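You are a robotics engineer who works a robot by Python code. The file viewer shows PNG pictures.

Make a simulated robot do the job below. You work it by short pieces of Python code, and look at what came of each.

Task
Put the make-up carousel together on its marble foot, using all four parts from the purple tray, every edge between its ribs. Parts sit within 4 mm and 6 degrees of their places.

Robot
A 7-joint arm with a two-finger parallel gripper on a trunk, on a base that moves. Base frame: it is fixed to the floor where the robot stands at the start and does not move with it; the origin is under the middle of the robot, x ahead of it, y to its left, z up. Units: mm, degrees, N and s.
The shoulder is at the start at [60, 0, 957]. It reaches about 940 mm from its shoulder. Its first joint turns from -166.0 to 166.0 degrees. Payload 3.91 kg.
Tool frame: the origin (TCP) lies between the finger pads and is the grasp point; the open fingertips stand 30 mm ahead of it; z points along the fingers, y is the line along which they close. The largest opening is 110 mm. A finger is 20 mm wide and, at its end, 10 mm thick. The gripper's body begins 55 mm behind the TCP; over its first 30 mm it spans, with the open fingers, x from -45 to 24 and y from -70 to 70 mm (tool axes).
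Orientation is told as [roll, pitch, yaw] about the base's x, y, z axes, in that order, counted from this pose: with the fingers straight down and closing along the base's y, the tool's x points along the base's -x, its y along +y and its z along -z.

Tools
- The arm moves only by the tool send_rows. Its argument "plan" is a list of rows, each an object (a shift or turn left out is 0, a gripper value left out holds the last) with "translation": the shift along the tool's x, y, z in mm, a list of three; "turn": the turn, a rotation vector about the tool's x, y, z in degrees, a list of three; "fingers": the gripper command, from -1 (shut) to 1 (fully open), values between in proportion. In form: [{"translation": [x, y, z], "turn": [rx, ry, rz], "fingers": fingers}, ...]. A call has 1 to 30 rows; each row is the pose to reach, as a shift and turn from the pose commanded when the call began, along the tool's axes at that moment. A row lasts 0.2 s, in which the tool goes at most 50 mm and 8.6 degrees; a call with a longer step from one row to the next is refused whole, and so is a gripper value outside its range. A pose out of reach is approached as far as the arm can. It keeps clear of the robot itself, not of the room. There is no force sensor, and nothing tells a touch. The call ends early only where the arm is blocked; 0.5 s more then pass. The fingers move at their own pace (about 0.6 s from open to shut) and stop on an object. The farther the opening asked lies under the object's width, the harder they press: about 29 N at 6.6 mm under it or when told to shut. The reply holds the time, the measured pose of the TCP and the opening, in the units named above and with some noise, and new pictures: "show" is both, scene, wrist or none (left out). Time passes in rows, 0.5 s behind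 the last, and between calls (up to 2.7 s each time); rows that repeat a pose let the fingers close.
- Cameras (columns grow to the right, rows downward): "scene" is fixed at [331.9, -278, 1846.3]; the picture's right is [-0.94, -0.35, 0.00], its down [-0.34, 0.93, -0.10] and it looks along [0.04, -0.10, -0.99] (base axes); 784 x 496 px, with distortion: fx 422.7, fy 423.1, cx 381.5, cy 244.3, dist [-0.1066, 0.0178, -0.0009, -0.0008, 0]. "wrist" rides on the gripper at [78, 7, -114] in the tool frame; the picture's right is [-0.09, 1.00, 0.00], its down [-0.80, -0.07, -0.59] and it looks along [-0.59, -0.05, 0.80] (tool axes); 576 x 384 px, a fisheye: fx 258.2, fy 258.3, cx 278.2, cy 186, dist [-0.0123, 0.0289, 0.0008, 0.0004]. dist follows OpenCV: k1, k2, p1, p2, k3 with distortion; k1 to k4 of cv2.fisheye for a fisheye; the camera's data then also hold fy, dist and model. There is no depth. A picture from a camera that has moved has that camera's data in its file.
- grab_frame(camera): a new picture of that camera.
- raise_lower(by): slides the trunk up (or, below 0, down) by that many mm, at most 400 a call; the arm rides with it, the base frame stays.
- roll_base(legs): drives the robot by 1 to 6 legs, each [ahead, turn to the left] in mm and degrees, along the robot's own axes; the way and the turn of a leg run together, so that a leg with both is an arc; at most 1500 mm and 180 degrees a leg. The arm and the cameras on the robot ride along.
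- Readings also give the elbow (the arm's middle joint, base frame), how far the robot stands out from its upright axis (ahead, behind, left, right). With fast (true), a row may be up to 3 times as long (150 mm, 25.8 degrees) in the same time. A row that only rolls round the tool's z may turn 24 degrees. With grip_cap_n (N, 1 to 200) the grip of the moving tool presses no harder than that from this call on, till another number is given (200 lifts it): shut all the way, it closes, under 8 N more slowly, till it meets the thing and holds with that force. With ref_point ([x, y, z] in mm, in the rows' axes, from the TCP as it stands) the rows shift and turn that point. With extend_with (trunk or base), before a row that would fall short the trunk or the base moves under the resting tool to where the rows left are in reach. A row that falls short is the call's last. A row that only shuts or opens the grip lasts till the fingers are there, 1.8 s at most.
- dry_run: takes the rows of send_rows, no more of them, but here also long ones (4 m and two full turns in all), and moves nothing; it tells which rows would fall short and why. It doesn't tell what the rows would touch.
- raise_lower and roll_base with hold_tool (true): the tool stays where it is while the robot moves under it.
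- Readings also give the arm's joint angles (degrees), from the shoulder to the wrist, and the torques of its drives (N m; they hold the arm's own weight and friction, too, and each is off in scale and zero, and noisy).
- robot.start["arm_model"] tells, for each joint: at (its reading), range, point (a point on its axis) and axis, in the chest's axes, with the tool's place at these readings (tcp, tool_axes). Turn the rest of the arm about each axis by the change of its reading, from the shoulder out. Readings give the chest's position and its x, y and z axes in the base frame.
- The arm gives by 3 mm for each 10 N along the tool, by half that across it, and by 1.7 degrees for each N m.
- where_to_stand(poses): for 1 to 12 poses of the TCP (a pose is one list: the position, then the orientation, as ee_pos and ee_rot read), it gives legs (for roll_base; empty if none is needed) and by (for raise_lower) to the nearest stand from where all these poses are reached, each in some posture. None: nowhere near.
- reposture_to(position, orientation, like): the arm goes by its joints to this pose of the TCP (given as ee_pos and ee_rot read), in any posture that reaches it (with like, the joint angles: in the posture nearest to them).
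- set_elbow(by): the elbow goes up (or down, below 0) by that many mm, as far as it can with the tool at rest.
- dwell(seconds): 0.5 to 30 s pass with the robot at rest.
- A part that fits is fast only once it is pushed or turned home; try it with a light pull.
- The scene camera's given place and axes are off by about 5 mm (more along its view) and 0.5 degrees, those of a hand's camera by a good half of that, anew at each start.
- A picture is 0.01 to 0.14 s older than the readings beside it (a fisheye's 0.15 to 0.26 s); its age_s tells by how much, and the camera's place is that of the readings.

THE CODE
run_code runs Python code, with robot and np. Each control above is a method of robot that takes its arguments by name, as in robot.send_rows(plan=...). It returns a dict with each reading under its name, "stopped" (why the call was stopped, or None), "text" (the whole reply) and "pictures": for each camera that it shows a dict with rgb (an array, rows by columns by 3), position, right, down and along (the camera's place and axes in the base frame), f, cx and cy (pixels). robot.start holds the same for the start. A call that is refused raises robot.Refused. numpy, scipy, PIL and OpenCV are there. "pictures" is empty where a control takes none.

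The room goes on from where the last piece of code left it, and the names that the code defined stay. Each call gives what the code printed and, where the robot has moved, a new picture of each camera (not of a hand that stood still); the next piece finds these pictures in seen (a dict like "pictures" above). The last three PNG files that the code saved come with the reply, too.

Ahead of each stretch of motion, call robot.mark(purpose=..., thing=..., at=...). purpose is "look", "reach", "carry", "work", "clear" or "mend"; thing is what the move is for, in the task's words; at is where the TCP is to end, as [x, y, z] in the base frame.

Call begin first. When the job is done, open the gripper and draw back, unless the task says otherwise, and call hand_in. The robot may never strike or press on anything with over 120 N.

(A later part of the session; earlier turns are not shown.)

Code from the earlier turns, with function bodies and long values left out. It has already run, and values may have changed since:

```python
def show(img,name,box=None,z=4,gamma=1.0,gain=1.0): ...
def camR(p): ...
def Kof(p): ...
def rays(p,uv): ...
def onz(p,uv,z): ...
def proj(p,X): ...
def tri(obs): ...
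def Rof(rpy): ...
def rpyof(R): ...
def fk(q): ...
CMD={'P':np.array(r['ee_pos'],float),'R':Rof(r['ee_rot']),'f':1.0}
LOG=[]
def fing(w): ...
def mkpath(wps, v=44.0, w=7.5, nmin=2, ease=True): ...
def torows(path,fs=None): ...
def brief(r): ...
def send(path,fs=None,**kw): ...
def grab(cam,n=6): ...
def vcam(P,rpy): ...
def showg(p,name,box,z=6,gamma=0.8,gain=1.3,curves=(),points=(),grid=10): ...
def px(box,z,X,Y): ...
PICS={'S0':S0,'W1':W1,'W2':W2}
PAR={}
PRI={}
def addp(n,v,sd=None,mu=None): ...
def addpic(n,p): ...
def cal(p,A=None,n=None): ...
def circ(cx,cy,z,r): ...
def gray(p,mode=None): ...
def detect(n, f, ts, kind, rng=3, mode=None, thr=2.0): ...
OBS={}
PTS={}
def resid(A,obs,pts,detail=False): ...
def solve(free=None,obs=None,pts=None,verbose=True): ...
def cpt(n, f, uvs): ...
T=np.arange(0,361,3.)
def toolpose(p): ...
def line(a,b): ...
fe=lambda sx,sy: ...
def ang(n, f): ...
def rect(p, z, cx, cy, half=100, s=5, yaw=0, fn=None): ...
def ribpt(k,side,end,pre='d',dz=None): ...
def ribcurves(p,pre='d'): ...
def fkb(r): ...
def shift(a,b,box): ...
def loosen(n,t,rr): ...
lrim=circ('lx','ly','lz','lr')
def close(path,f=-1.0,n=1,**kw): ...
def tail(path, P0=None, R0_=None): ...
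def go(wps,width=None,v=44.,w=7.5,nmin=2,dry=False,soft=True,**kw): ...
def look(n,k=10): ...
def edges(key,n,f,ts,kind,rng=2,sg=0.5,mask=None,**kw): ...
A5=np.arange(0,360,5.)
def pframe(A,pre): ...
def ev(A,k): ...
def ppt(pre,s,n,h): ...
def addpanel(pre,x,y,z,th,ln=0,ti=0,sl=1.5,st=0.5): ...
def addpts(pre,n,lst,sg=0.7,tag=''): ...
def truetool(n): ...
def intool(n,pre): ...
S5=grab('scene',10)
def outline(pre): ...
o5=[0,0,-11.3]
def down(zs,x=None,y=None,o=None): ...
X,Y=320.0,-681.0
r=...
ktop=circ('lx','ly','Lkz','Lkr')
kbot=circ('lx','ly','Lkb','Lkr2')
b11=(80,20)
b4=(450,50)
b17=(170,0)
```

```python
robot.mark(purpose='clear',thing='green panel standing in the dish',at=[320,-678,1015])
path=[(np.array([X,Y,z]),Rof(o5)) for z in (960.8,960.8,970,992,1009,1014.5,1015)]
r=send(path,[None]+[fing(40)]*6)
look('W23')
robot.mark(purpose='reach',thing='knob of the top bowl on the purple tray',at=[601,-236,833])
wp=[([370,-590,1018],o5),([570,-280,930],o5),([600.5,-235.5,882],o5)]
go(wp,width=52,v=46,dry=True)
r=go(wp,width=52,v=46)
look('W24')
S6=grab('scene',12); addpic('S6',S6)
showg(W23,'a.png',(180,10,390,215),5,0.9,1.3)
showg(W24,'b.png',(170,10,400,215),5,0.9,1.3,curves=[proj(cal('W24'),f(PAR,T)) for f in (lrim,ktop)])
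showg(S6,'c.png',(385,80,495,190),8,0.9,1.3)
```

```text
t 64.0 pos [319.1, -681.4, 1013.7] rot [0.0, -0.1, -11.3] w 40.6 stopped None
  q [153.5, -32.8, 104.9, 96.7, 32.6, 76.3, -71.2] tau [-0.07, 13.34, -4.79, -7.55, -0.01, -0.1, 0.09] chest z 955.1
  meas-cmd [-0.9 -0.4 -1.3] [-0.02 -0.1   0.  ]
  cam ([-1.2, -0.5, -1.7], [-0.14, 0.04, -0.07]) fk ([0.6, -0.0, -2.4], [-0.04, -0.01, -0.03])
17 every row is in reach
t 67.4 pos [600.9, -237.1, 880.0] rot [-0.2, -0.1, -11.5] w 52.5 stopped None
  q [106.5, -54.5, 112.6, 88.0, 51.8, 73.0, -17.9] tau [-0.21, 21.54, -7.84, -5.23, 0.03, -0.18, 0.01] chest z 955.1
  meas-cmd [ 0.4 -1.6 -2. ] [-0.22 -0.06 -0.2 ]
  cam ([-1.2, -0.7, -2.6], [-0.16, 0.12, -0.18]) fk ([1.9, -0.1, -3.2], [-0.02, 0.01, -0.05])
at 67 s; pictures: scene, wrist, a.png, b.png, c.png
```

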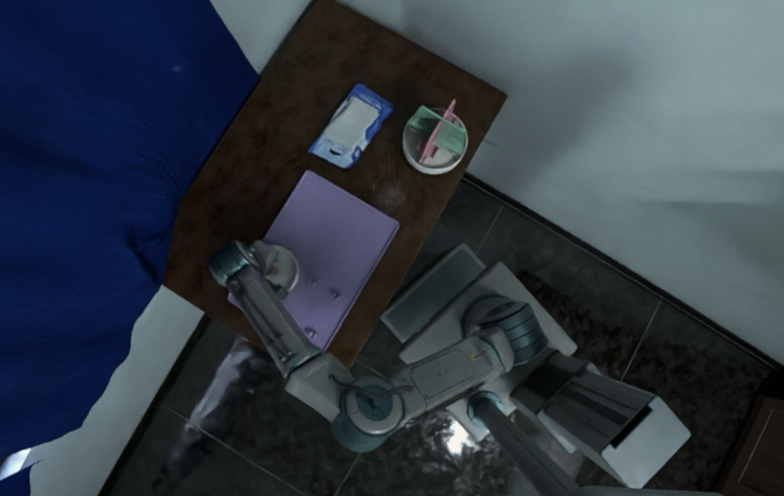

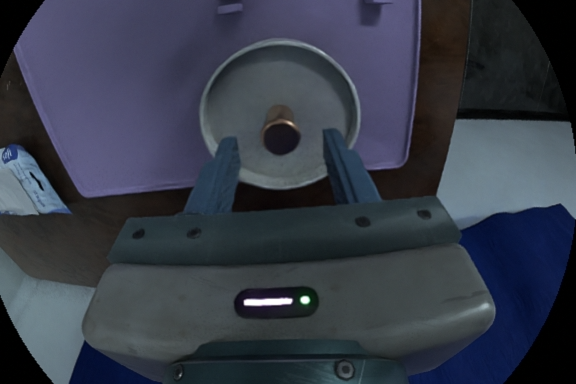

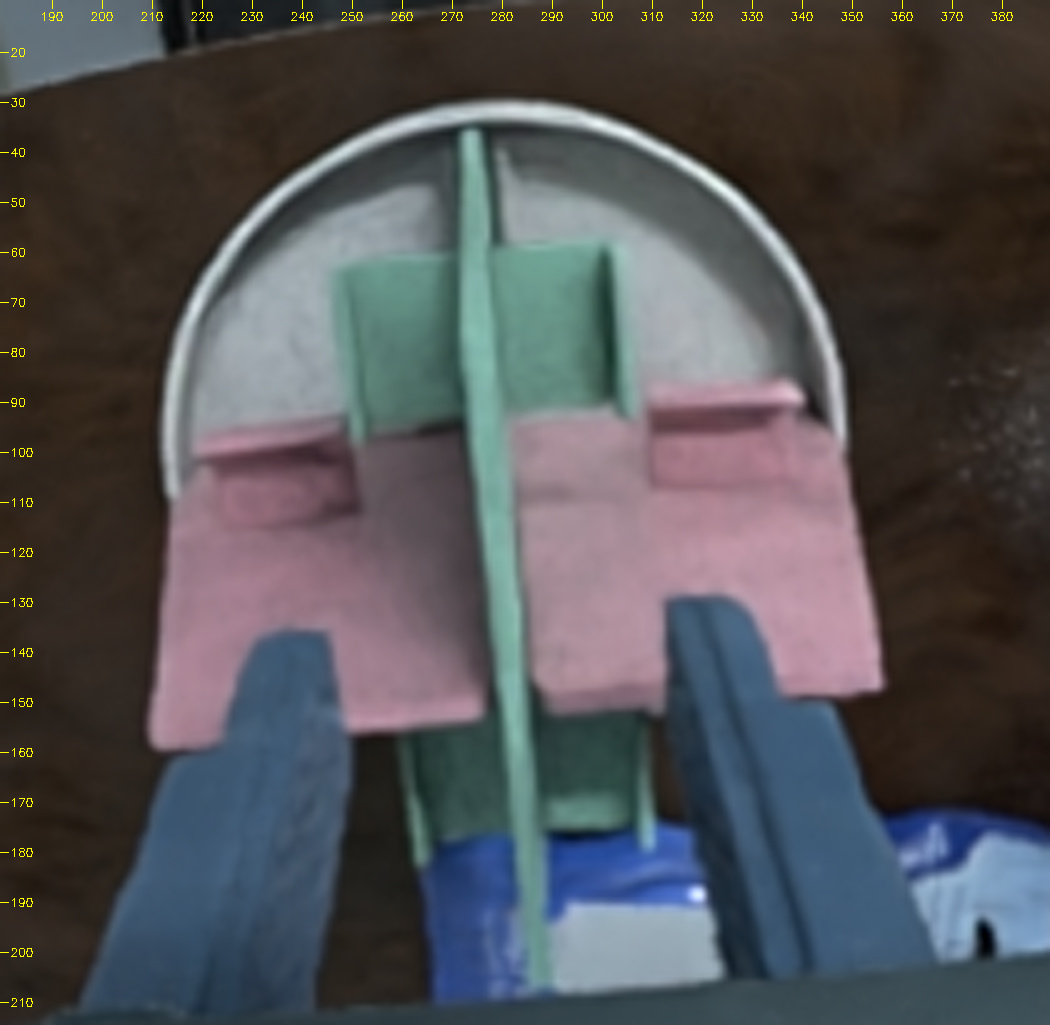

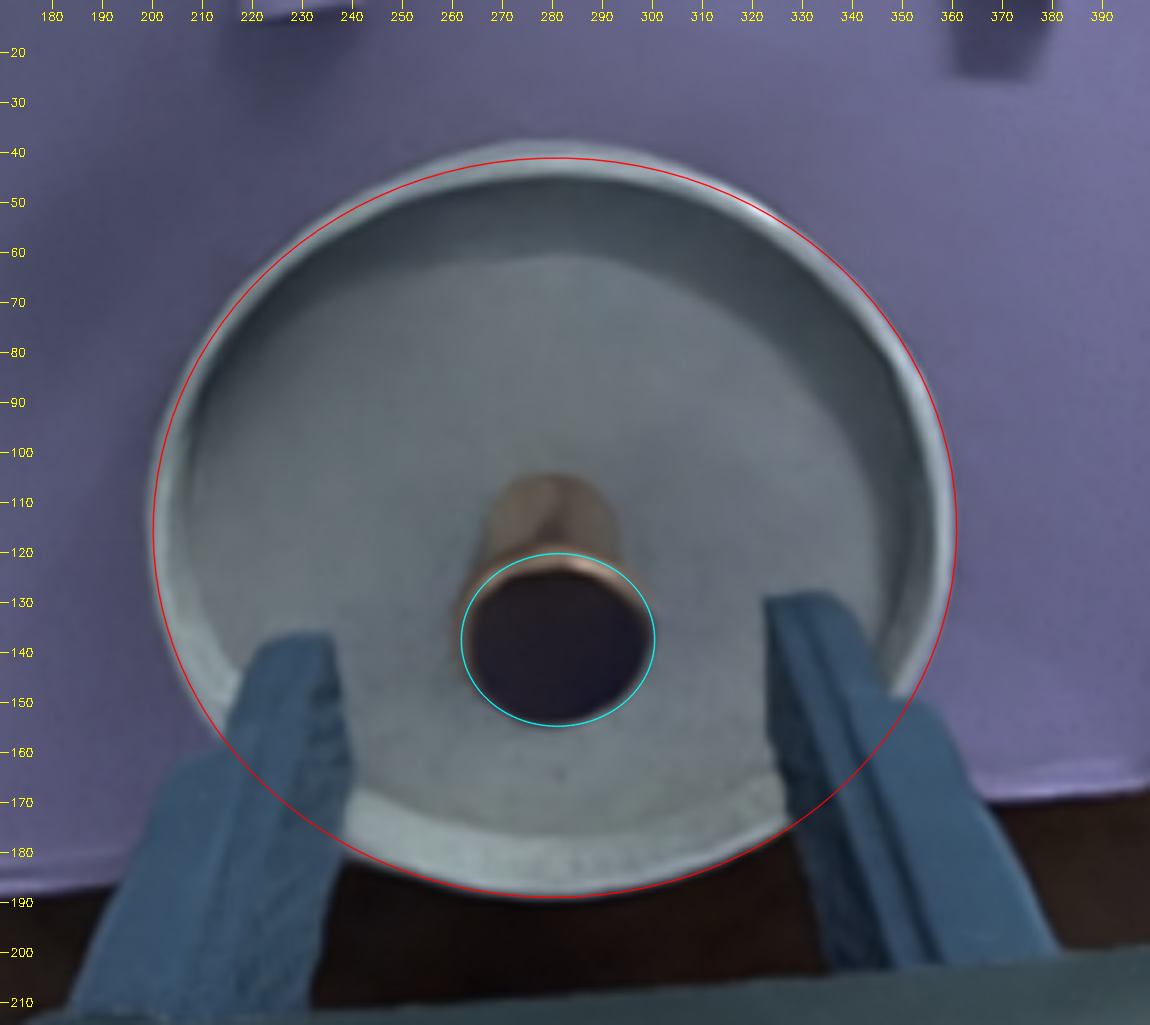

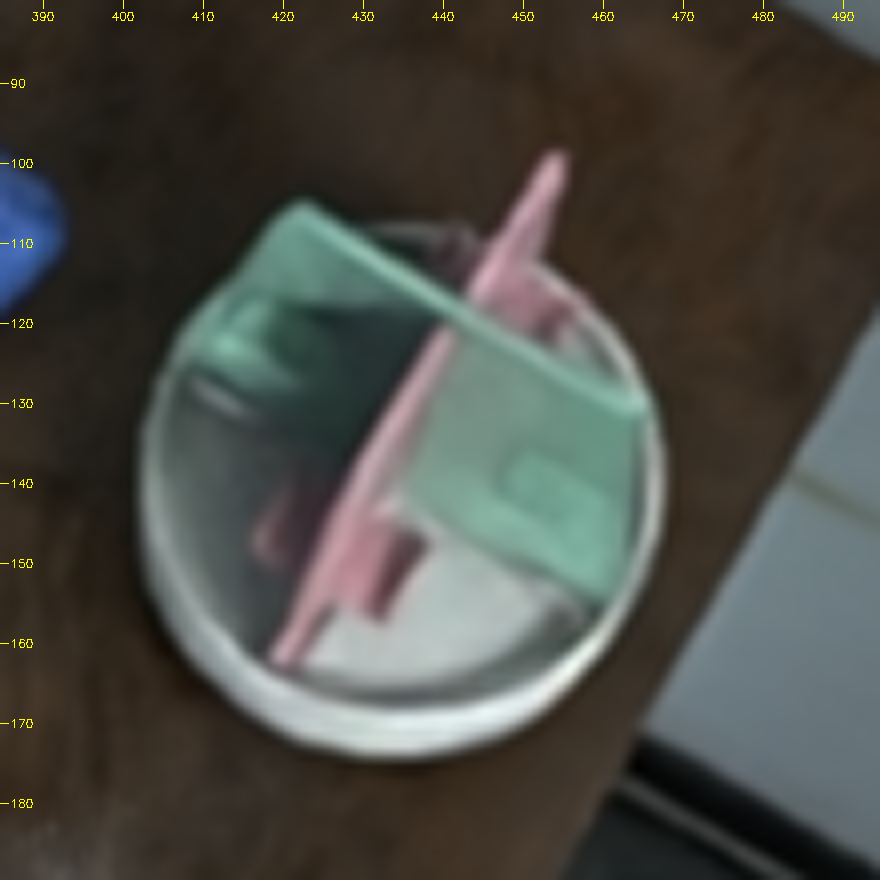

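```python
print(LOG[-1]['elbow'])
tgt=np.array([600.4,-236.3,836.0])
path=mkpath([(tgt+[0,0,22],o5),(tgt,o5)],v=18)
fs=[fing(46)]*len(path)+[fing(34),-1,-1]
r=send(path+[path[-1]]*3,fs)
look('W25')
showg(W25,'b.png',(170,10,400,215),5,0.9,1.3,curves=[proj(cal('W25'),f(PAR,T)) for f in (lrim,ktop)])
```

```text
[288.7, -96.1, 1163.6]
t 70.0 pos [601.8, -237.5, 833.8] rot [-0.1, -0.1, -11.5] w 26.5 stopped None
  q [107.4, -57.6, 115.4, 90.2, 55.0, 68.6, -19.9] tau [-0.7, 21.23, -7.15, -4.83, 0.1, -0.1, 0.1] chest z 955.1
  meas-cmd [ 1.4 -1.2 -2.2] [-0.12 -0.08 -0.2 ]
  cam ([-0.5, 0.1, -3.6], [-0.16, 0.2, -0.03]) fk ([1.9, -0.7, -3.2], [-0.01, -0.06, -0.12])
at 70 s; pictures: scene, wrist, b.png
```

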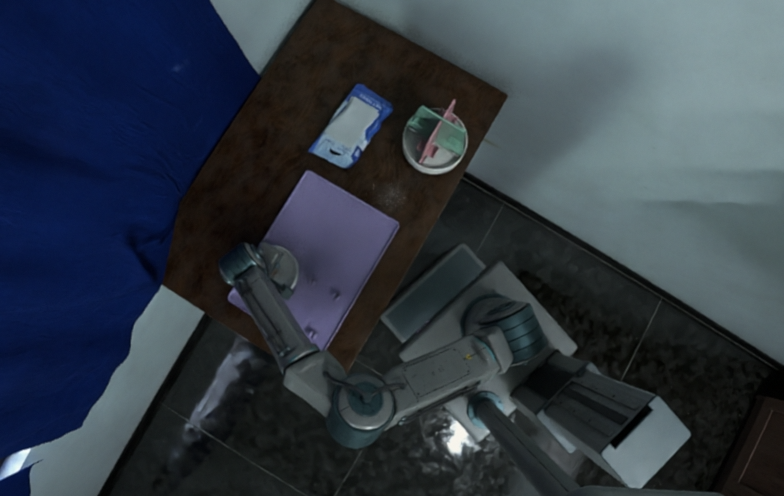

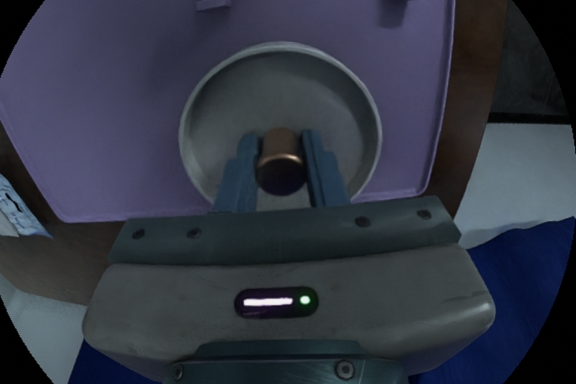

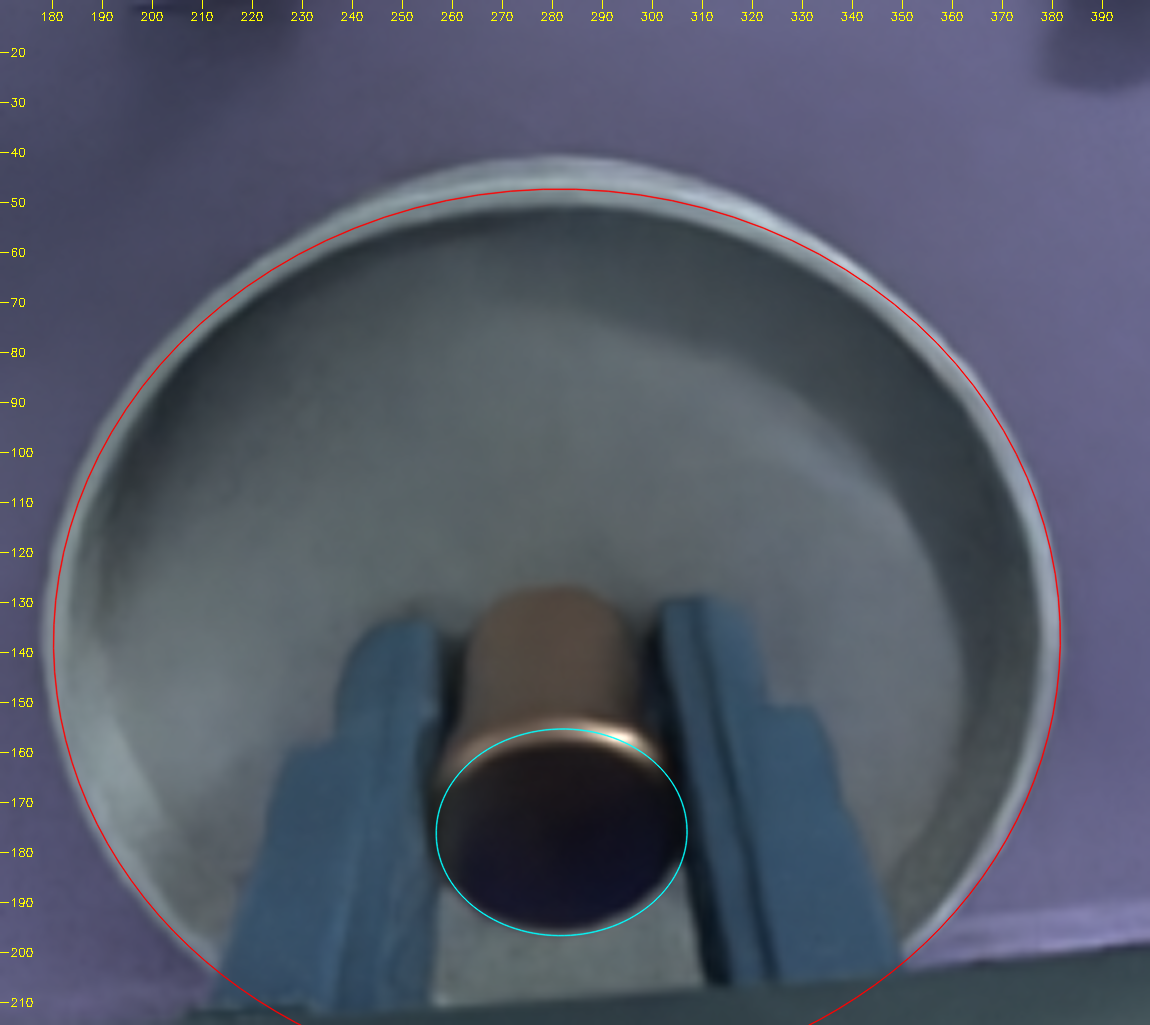

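```python
b=(180,10)
addpanel('V',336.5,-683.8,818,78.7,sl=1.0,st=0.05); PRI['Vz']=(818,1.0)
addpts('V','W23',[('-wt','-pt','H',px(b,5,151,750)),('wt','-pt','H',px(b,5,886,688))],0.4)
addpts('V','W23',[('s2','sn','hp',px(b,5,805,392)),('-s2','sn','hp',px(b,5,195,450))],0.7,'b')
addpanel('Y',336.5,-683.8,818,-11.3,sl=1.0,st=0.05); PRI['Yz']=(818,1.0)
addpts('Y','W23',[('wt',0,'H',px(b,5,543,990)),('-wb',0,0,px(b,5,471,128)),('-s2','sn','hg',px(b,5,616,245)),('-s2','-sn','hg',px(b,5,340,268)),('s2','sn','hg',px(b,5,648,848)),('s2','-sn','hg',px(b,5,421,866))],0.6)
for k in ('x','y','th'): addp('o'+k,PAR['n'+k])
addp('oz',834.0,1.0); orim=circ('ox','oy','oz','dr')
for it in range(3):
    edges('oW23','W23',orim,A5,'r',3,0.4,lambda u,v:(v<92))
    solve(free=['ox','oy','oz']+[p+k for p in 'VY' for k in ('x','y','z','th','ln')],obs=['oW23'],pts=[k for k in PTS if k.startswith('VW23') or k.startswith('YW23')],verbose=it==2)
Pt,Rt=truetool('W23'); off=W23['cmd'][0]-Pt
tp,tg=ppt('V',0,0,'H')(PAR),ppt('Y',0,0,'H')(PAR); print(tp,tg,off)
ctr=(tp+tg)/2+off; print('cmd centre',ctr)
robot.mark(purpose='carry',thing='top bowl onto the crossed panels',at=[336,-684,999])
P0=CMD['P'].copy()
wp=[(P0+[0,0,30],o5),(P0+[-30,-55,110],o5),([420,-520,1030],o5),([ctr[0]+8,ctr[1]+16,1028],o5),([ctr[0],ctr[1],1020],o5)]
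path=tail(mkpath(wp,38)); d=robot.dry_run(plan=torows(path))['text']; print(len(path),d)
if 'every row is in reach' in d:
    r=send(path); look('W26')
    print('held bowl shift',shift(W25,W26,(200,55,370,125)))
    showg(W26,'a.png',(170,0,400,215),5,0.9,1.3,curves=[proj(cal('W25'),lrim(PAR,T))])
    S7=grab('scene',10); addpic('S7',S7); showg(S7,'c.png',(385,70,495,190),8,0.9,1.3)
```

```text
{'ox': '335.67~0.18', 'oy': '-684.72~0.21', 'oz': '834.20~0.84', 'Vx': '334.98~0.97', 'Vy': '-684.33~0.36', 'Vz': '819.99~0.72', 'Vth': '78.87~0.23', 'Vln': '-0.09~0.46', 'Yx': '335.87~0.40', 'Yy': '-685.51~0.71', 'Yz': '819.03~0.66', 'Yth': '-11.52~0.29', 'Yln': '-0.44~0.40'}
{'oW23': (32, np.float64(-0.02), np.float64(0.18)), 'VW23_0': [1.0, -0.1], 'VW23_1': [-0.6, -0.1], 'VW23b_0': [-0.3, 0.1], 'VW23b_1': [0.1, -0.2], 'YW23_0': [-0.1, -0.5], 'YW23_1': [0.0, -0.2], 'YW23_2': [0.4, 0.2], 'YW23_3': [-0.3, 0.8], 'YW23_4': [-0.5, -0.2], 'YW23_5': [0.6, -0.2]}
[ 334.77323521 -684.29340224  960.67283145] [ 336.08887808 -684.451275    959.71809434] [1.19193443 0.51677619 1.69905653]
cmd centre [ 336.62299108 -683.85556243  961.89451942]
21 every row is in reach
t 74.4 pos [335.4, -683.7, 1018.3] rot [-0.2, -0.1, -11.4] w 26.5 stopped None
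  q [154.6, -33.5, 106.9, 93.8, 32.7, 77.5, -69.1] tau [-0.72, 15.22, -5.88, -7.39, -0.17, -0.03, 0.15] chest z 955.1
  meas-cmd [-1.2  0.2 -1.7] [-0.22 -0.06 -0.1 ]
  cam ([-1.8, 0.7, -3.6], [-0.06, 0.09, -0.03]) fk ([0.5, 0.1, -3.4], [-0.08, 0.03, -0.05])
held bowl shift (array([-0.65,  0.17], dtype=float32), 0.6216)
at 74 s; pictures: scene, wrist, a.png, c.png
```

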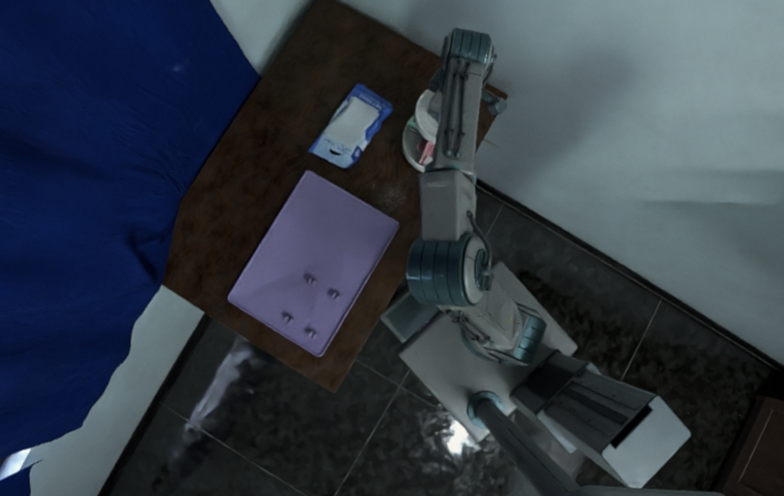

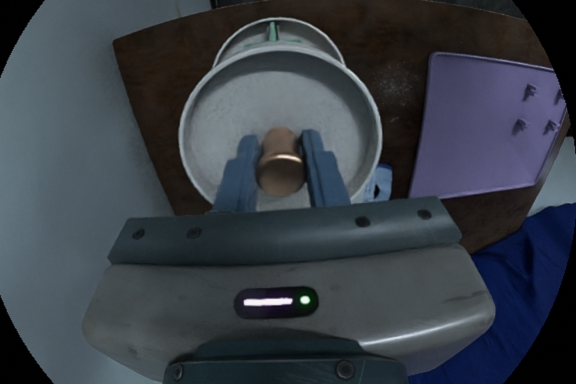

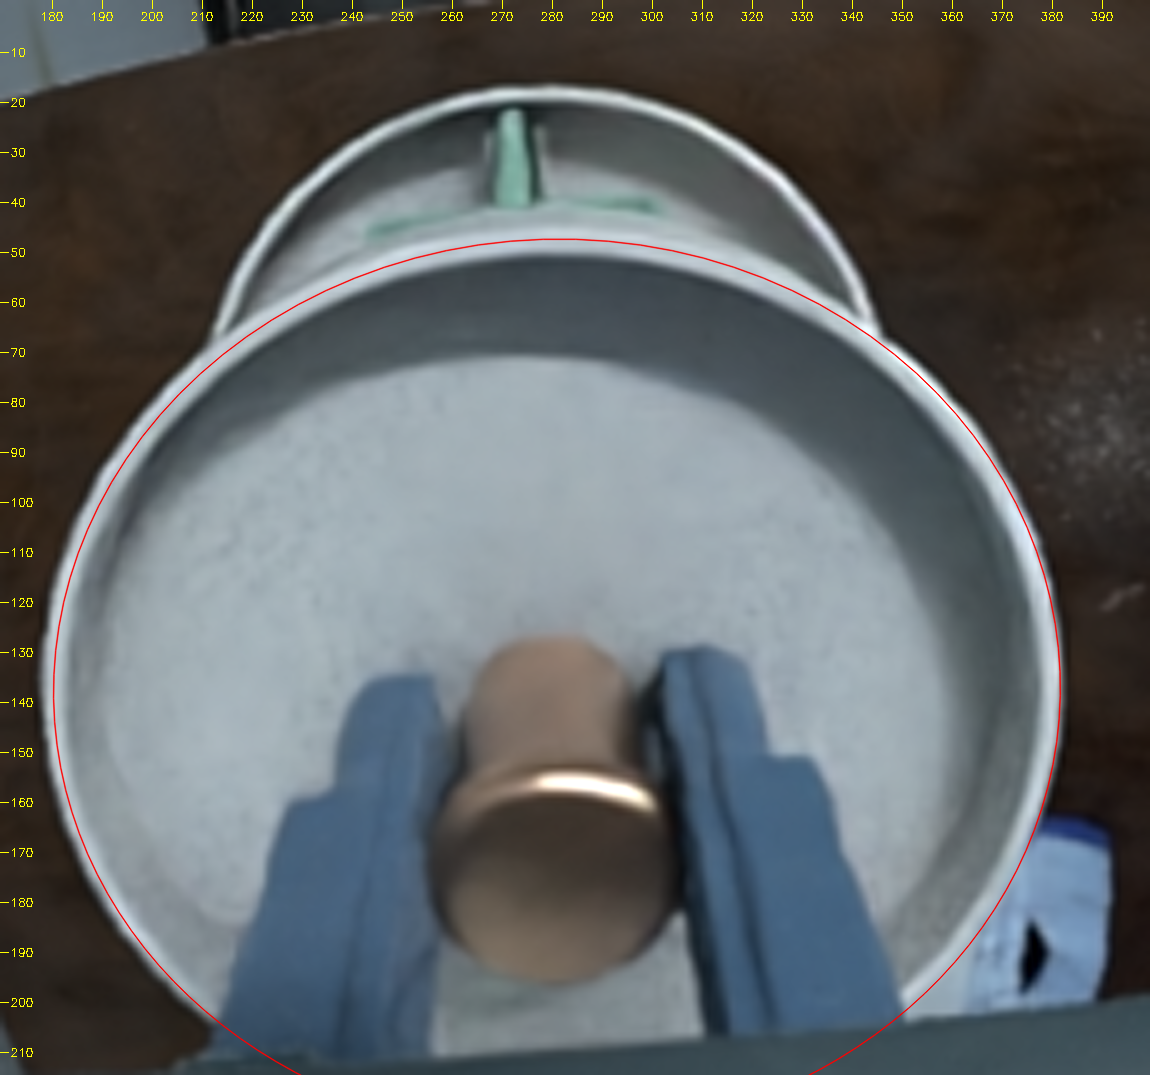

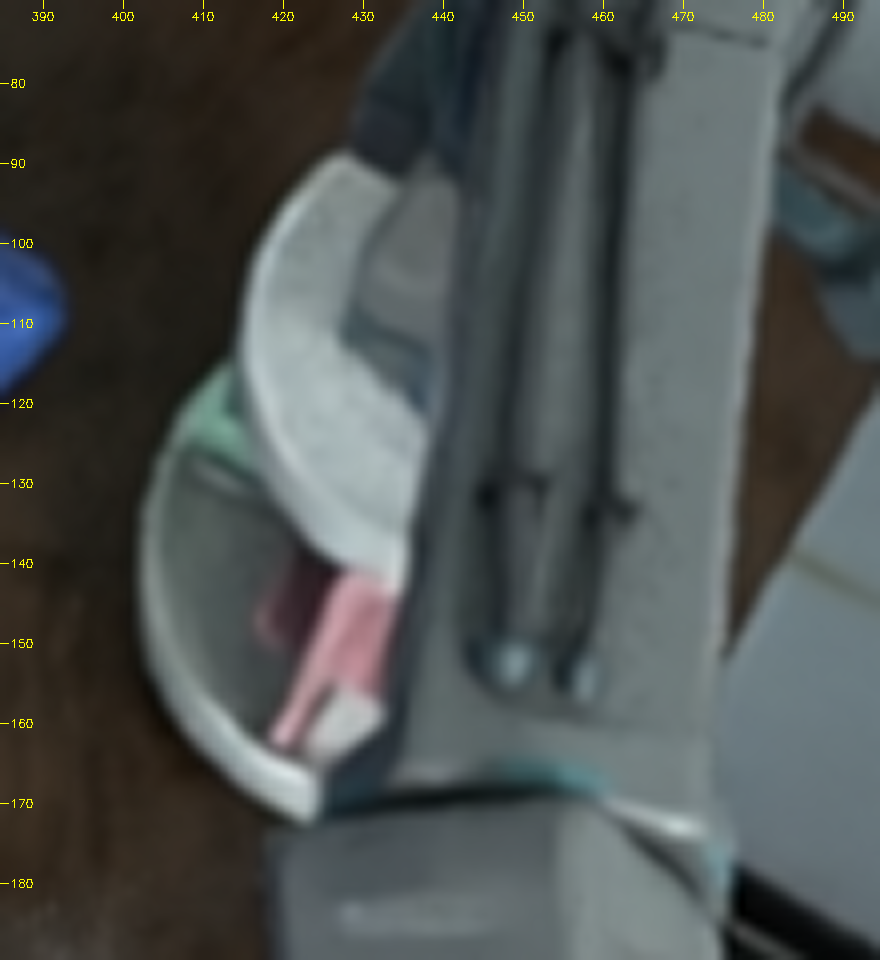

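```python
def fitpair(n,dmask,verbose=True,bz=None):
    Pt,Rt=truetool(n)
    for k,v in dict(x=335.5,y=-684.5).items(): addp(n+'d'+k,v); addp(n+'b'+k,v)
    addp(n+'dz',834.2,0.7); addp(n+'bz',Pt[2]-21.5 if bz is None else bz)
    fd=circ(n+'dx',n+'dy',n+'dz','dr'); fo=circ(n+'bx',n+'by',n+'bz',lambda A:A['lr']+1.25); fi=circ(n+'bx',n+'by',n+'bz',lambda A:A['lr']-1.25)
    return fd,fo,fi
n='W26'; fd,fo,fi=fitpair(n,None)
for it in range(3):
    edges('d'+n,n,fd,np.arange(0,360,4.),'r',3,0.4,lambda u,v:v<58)
    edges('bo'+n,n,fo,A5,'e',2.5,0.4,lambda u,v:(v>95)&(v<195)&~((u>365)&(v>158)))
    edges('bi'+n,n,fi,A5,'e',2.5,0.4,lambda u,v:(v<85))
    solve(free=[n+a+k for a in 'db' for k in 'xyz'],obs=['d'+n,'bo'+n,'bi'+n],pts=[],verbose=it==2)
print(truetool(n)[0])
showg(W26,'a.png',(170,0,400,215),5,0.9,1.3,curves=[proj(cal(n),f(PAR,T)) for f in (fd,fo,fi)])
```

```text
{'W26dx': '335.93~0.17', 'W26dy': '-683.52~0.24', 'W26dz': '834.16~0.68', 'W26bx': '335.96~0.07', 'W26by': '-683.50~0.08', 'W26bz': '994.15~0.22'}
{'dW26': (31, np.float64(0.0), np.float64(0.1)), 'boW26': (22, np.float64(0.03), np.float64(0.54)), 'biW26': (18, np.float64(0.08), np.float64(0.19))}
[ 334.83445478 -683.11135225 1016.41217836]
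at 74 s; pictures: a.png
```

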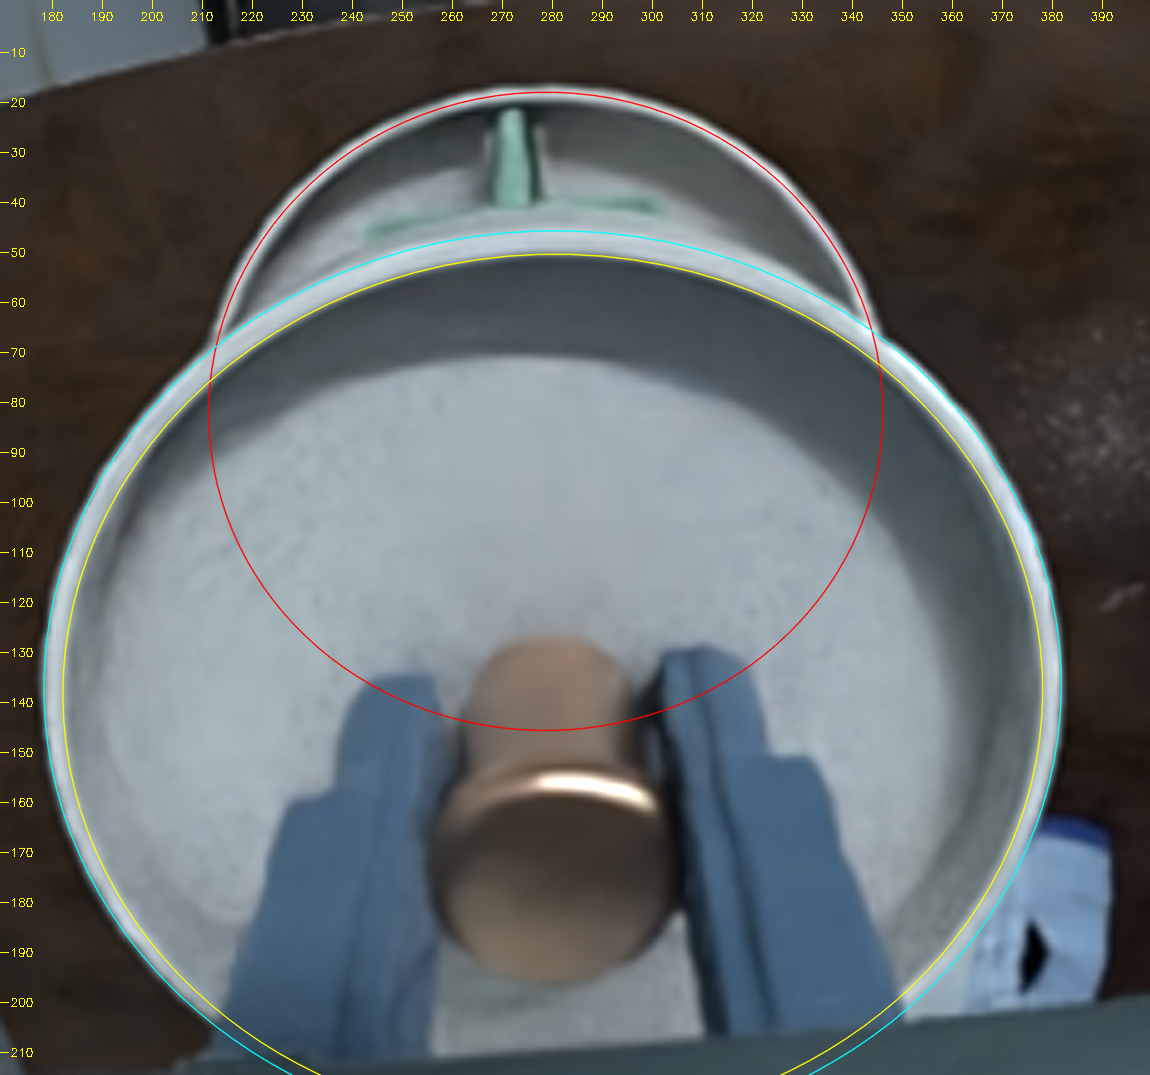

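```python
X,Y=ctr[0],ctr[1]
r=down([1018,1015,1012,1009,1007.2,1007])
if r['ee_pos'][2]-CMD['P'][2]<0.3:
    robot.mark(purpose='work',thing='turn the top bowl to feel whether ribs under it catch the panels',at=[336,-684,1004])
    r=send([(np.array([X,Y,1007.]),Rof([0,0,a])) for a in (-14,-20,-25,-26.2,-26.3)])
look('W27')
S8=grab('scene',10); addpic('S8',S8); showg(S8,'c.png',(385,70,495,190),8,0.9,1.3)
gl=lambda n:[proj(cal(n),[ppt('Y','-wb',0,0)(PAR),ppt('Y','-wb',0,30)(PAR),ppt('Y','-wt',0,'H')(PAR)])]
showg(W27,'a.png',(170,0,400,215),5,0.9,1.3,curves=gl('W27'))
```

```text
t 75.8 pos [337.3, -684.9, 1005.8] rot [-0.1, -0.1, -11.5] w 26.5 stopped None
  q [154.9, -34.2, 107.6, 95.0, 33.5, 76.0, -69.7] tau [-0.53, 14.69, -5.67, -7.36, -0.08, -0.16, 0.04] chest z 955.1
  meas-cmd [ 0.7 -1.  -1.2] [-0.12 -0.08 -0.2 ]
t 76.9 pos [337.4, -685.0, 1005.7] rot [0.0, -0.1, -26.4] w 26.5 stopped None
  q [153.7, -36.7, 104.0, 95.0, 36.3, 77.5, -56.9] tau [-0.41, 14.98, -6.19, -6.88, -0.04, 0.0, 0.11] chest z 955.1
  meas-cmd [ 0.8 -1.1 -1.3] [-0.04 -0.09 -0.1 ]
  cam ([-1.1, 0.4, -1.8], [-0.15, 0.14, -0.09]) fk ([0.9, -0.9, -2.9], [-0.17, 0.1, -0.16])
at 77 s; pictures: scene, wrist, c.png, a.png
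```

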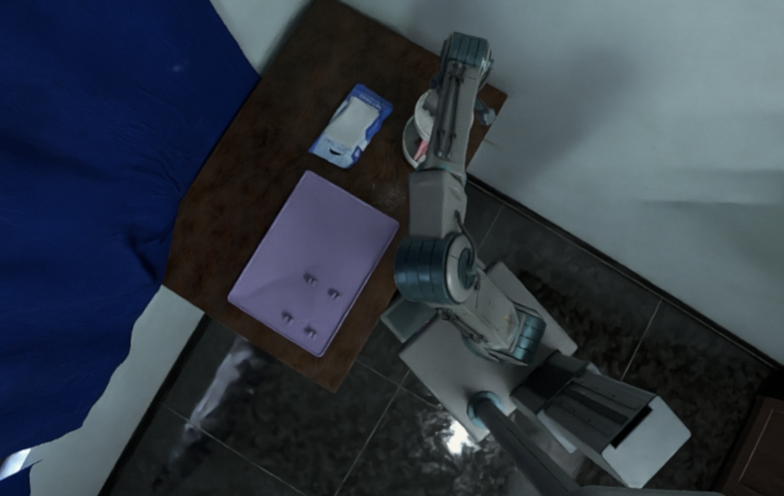

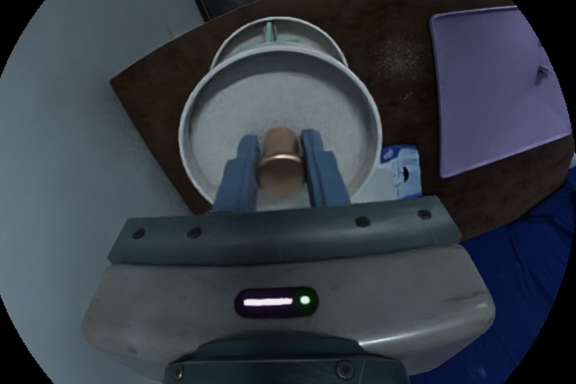

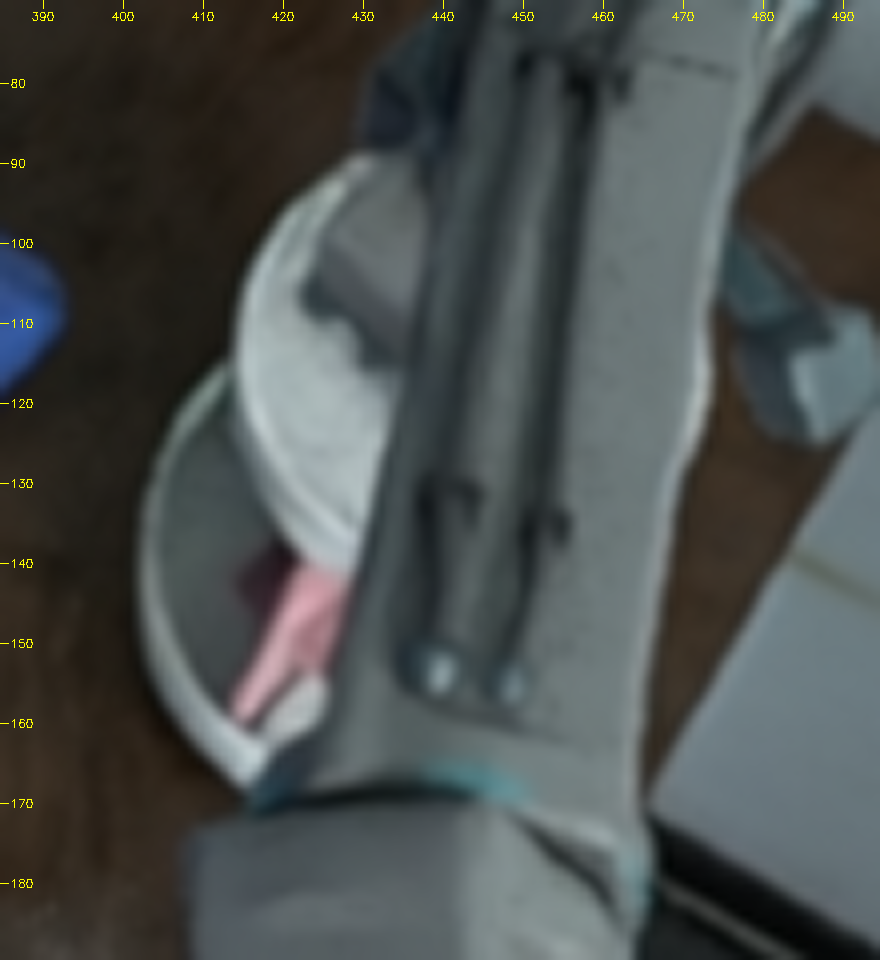

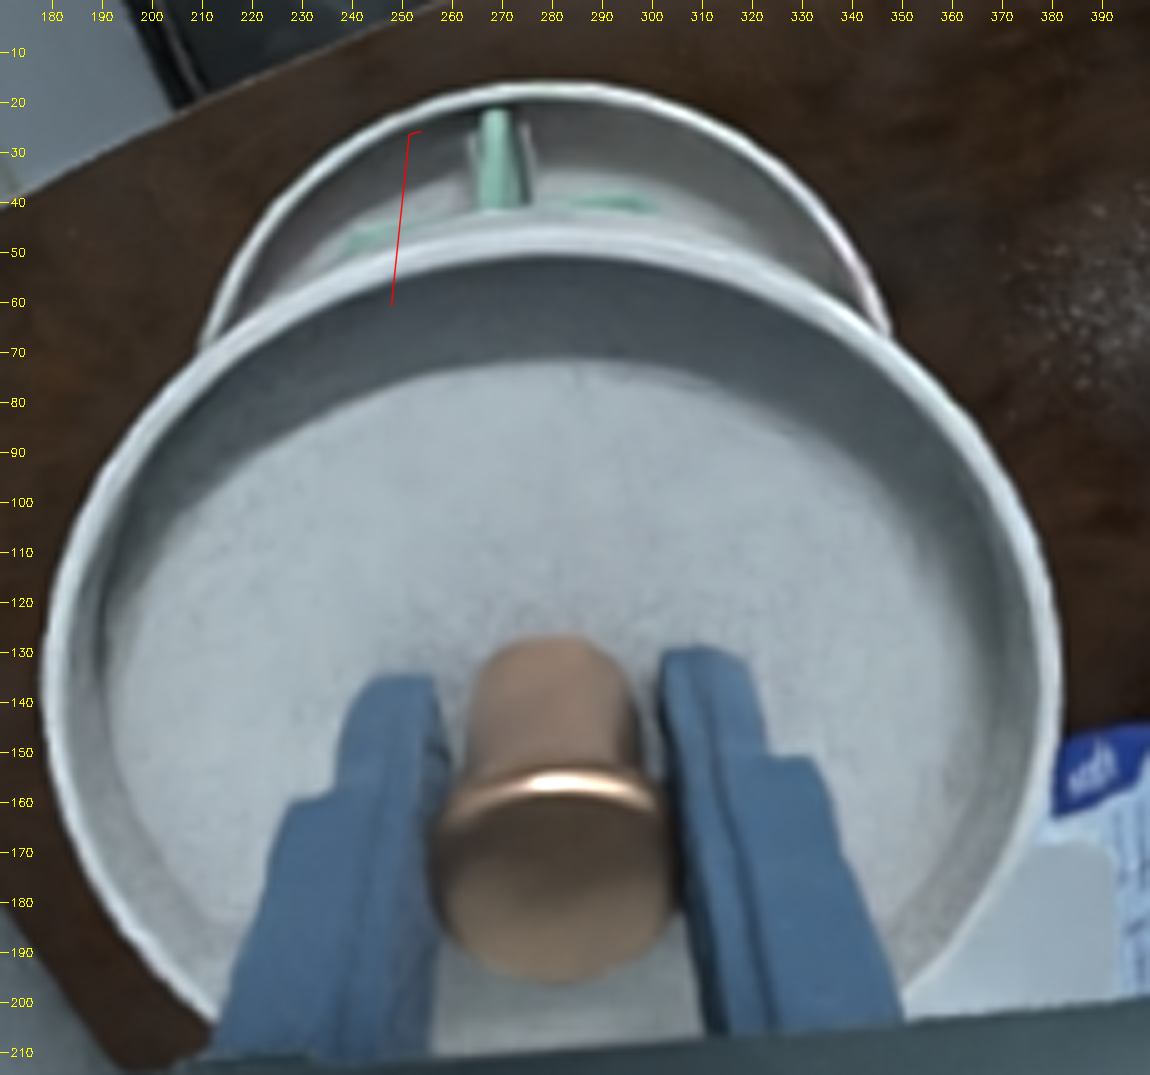

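```python
def green_angle(n):
    # azimuth of the green panel's near end, from its colour in the strip seen beyond the bowl
    im=PICS[n]['rgb']; g=im[...,1]-0.5*(im[...,0]+im[...,2]); out=[]
    for v in (24,26,28):
        row=np.clip(g[v,225:325]-8,0,None); u=225+(row*np.arange(100)).sum()/row.sum()
        q=onz(cal(n),(u,v),850)[0]; Pt,Rt=truetool(n); c=np.array([335.8,-684.2])
        out.append(np.degrees(np.arctan2(-(q[1]-c[1]),-(q[0]-c[0]))))
    return np.round(out,1), round(rpyof(Rt)[2],1), round(u,1)
print(green_angle('W26'),green_angle('W27'))
r=send([(np.array([X,Y,1007.]),Rof([0,0,a])) for a in (-23.6,-17.6,-12.6,-11.4,-11.3)])
look('W28'); print(green_angle('W28'))
showg(W28,'a.png',(170,0,400,215),5,0.9,1.3,curves=gl('W28'))
```

```text
(array([-11.6, -11.5, -11.5]), np.float64(-11.3), np.float64(272.1)) (array([-24. , -23.7, -23.5]), np.float64(-26.4), np.float64(268.8))
t 78.1 pos [336.4, -683.6, 1005.0] rot [-0.1, -0.1, -11.4] w 26.5 stopped None
  q [154.6, -34.3, 107.3, 95.3, 33.7, 75.8, -69.6] tau [-0.65, 15.27, -5.69, -7.13, -0.08, -0.14, 0.13] chest z 955.1
  meas-cmd [-0.2  0.3 -2. ] [-0.12 -0.08 -0.1 ]
  cam ([-0.2, -0.4, -3.2], [-0.15, -0.05, -0.31]) fk ([1.3, 0.4, -3.9], [-0.13, -0.03, -0.25])
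(array([-11.9, -11.8, -11.7]), np.float64(-11.6), np.float64(272.8))
at 78 s; pictures: scene, wrist, a.png
```

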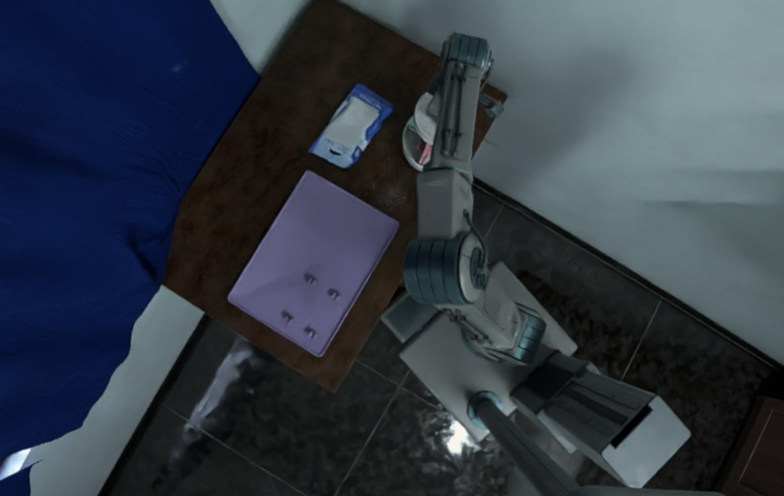

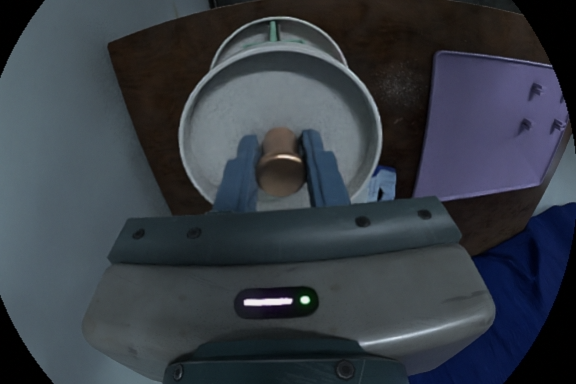

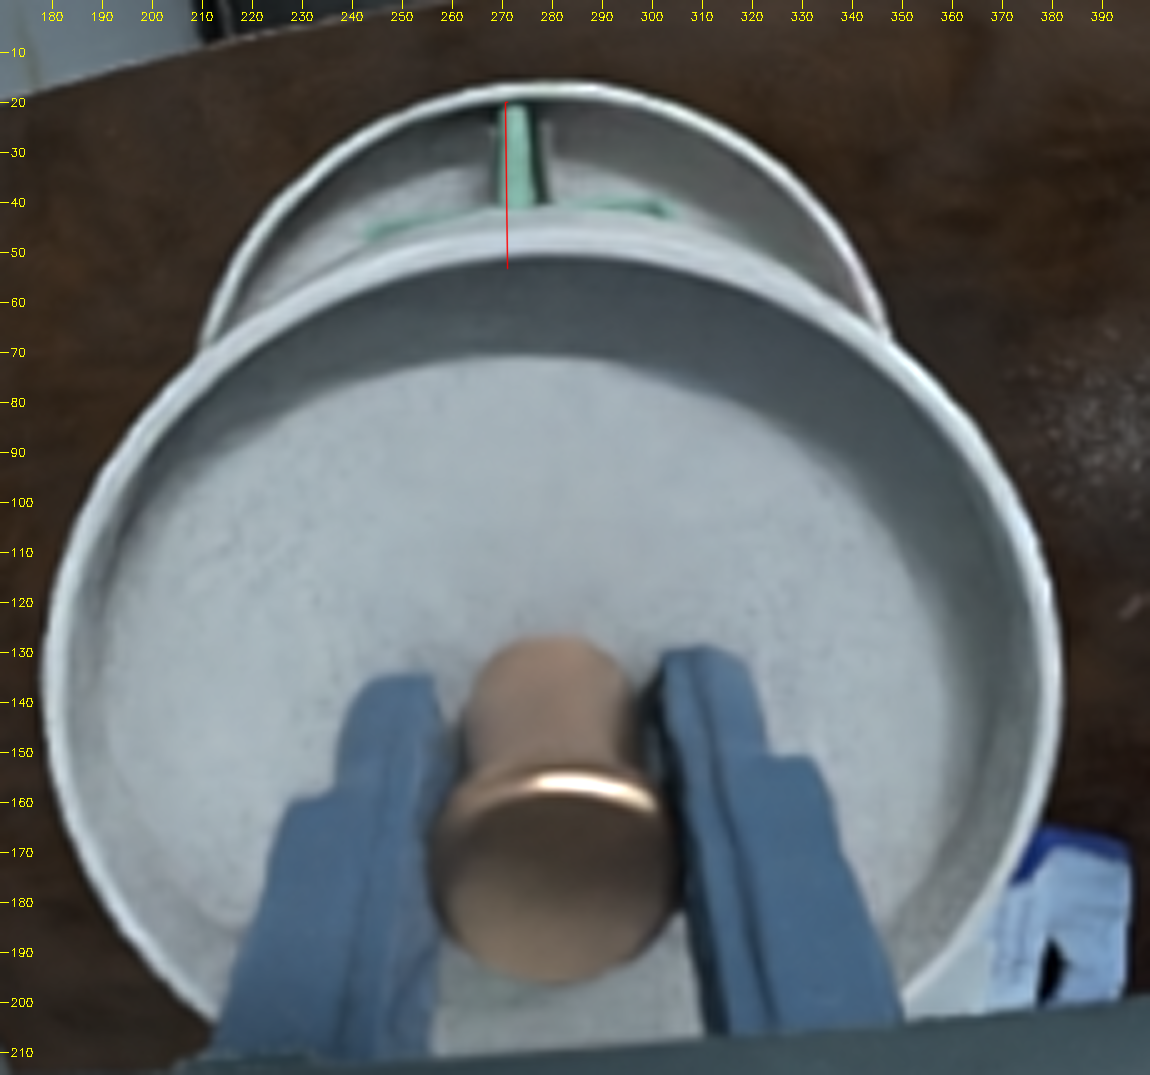

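```python
robot.mark(purpose='carry',thing='top bowl down onto the crossed panels',at=[336,-684,1000])
o6=[0,0,-12.7]
r=down([1006,1004,1002,1000.3,999.2,999],o=o6)
look('W29')
n='W29'; fd,fo,fi=fitpair(n,None)
for it in range(3):
    edges('d'+n,n,fd,np.arange(0,360,4.),'r',3,0.4,lambda u,v:v<58)
    edges('bo'+n,n,fo,A5,'e',2.5,0.4,lambda u,v:(v>95)&(v<195)&~((u>365)&(v>150)))
    edges('bi'+n,n,fi,A5,'e',2.5,0.4,lambda u,v:(v<85))
    solve(free=[n+a+k for a in 'db' for k in 'xyz'],obs=['d'+n,'bo'+n,'bi'+n],pts=[],verbose=it==2)
print(truetool(n)[0],green_angle(n))
showg(W29,'a.png',(170,0,400,215),5,0.9,1.3,curves=[proj(cal(n),f(PAR,T)) for f in (fd,fo,fi)])
```

```text
t 79.4 pos [336.8, -684.7, 995.6] rot [-0.2, -0.1, -12.6] w 26.5 stopped None
  q [154.7, -34.9, 107.5, 96.0, 34.4, 75.0, -69.1] tau [-0.3, 14.75, -5.85, -7.27, -0.05, -0.14, 0.06] chest z 955.1
  meas-cmd [ 0.2 -0.8 -3.4] [-0.22 -0.05  0.1 ]
  cam ([0.2, 0.6, -2.0], [-0.14, 0.0, 0.18]) fk ([2.1, 0.1, -3.6], [-0.12, -0.03, 0.16])
{'W29dx': '337.15~0.16', 'W29dy': '-683.64~0.23', 'W29dz': '834.05~0.67', 'W29bx': '337.98~0.07', 'W29by': '-683.71~0.08', 'W29bz': '974.78~0.22'}
{'dW29': (30, np.float64(0.02), np.float64(0.13)), 'boW29': (22, np.float64(0.04), np.float64(0.65)), 'biW29': (18, np.float64(0.09), np.float64(0.24))}
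[ 336.82719615 -683.22934262  996.95978634] (array([-11.9, -11.8, -11.8]), np.float64(-12.5), np.float64(270.4))
at 79 s; pictures: scene, wrist, a.png
```

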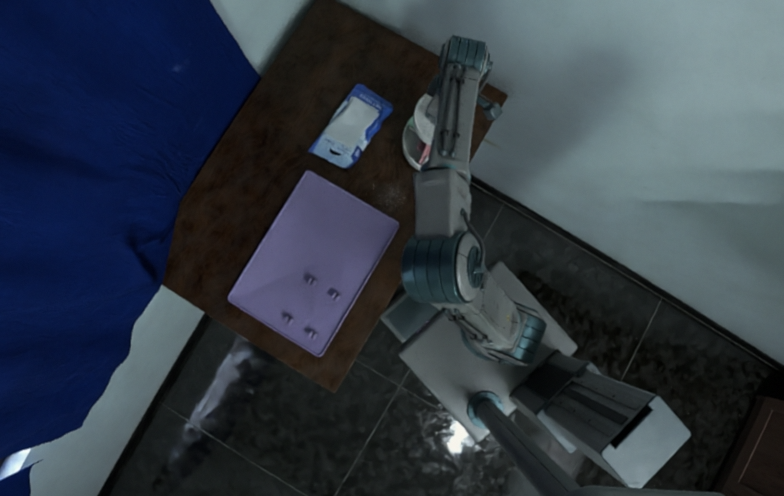

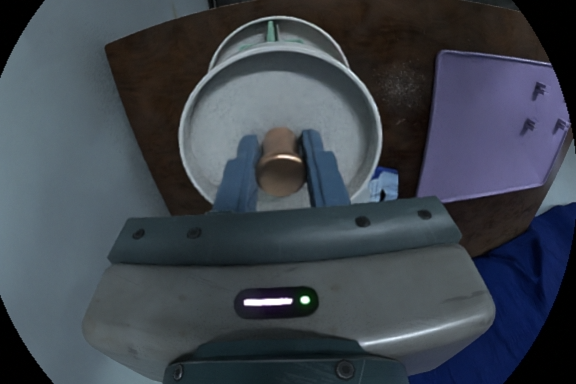

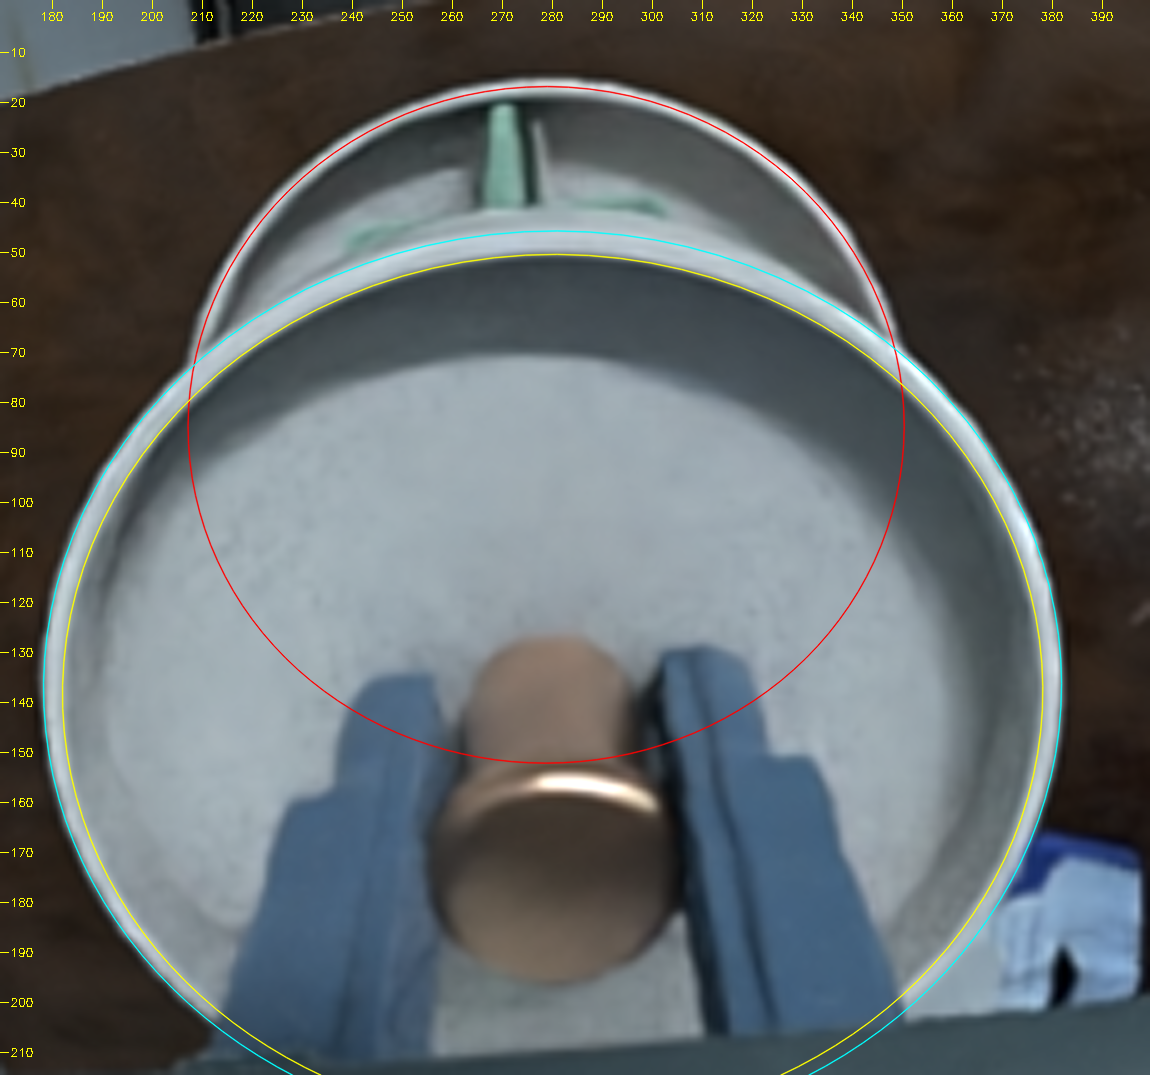

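```python
r=down([997.5,996,995.1,995],o=o6)
look('W30')
print('held bowl shift',shift(W29,W30,(200,60,370,125)),shift(W29,W30,(262,126,300,198)))
```

```text
t 80.5 pos [335.4, -683.9, 996.2] rot [0.1, -0.1, -12.6] w 26.5 stopped None
  q [155.0, -35.0, 107.6, 96.0, 34.5, 75.1, -69.3] tau [0.09, 11.3, -3.9, -4.38, -0.05, -0.45, 0.08] chest z 955.2
  meas-cmd [-1.2 -0.   1.2] [ 0.08 -0.12  0.1 ]
  cam ([-1.8, -0.0, 0.7], [0.02, -0.04, 0.14]) fk ([0.5, -0.0, 0.1], [0.02, -0.05, 0.11])
held bowl shift (array([ 0.01, -0.02], dtype=float32), 0.9994) (array([ 0.05, -0.  ], dtype=float32), 0.9994)
at 80 s; pictures: scene, wrist
```

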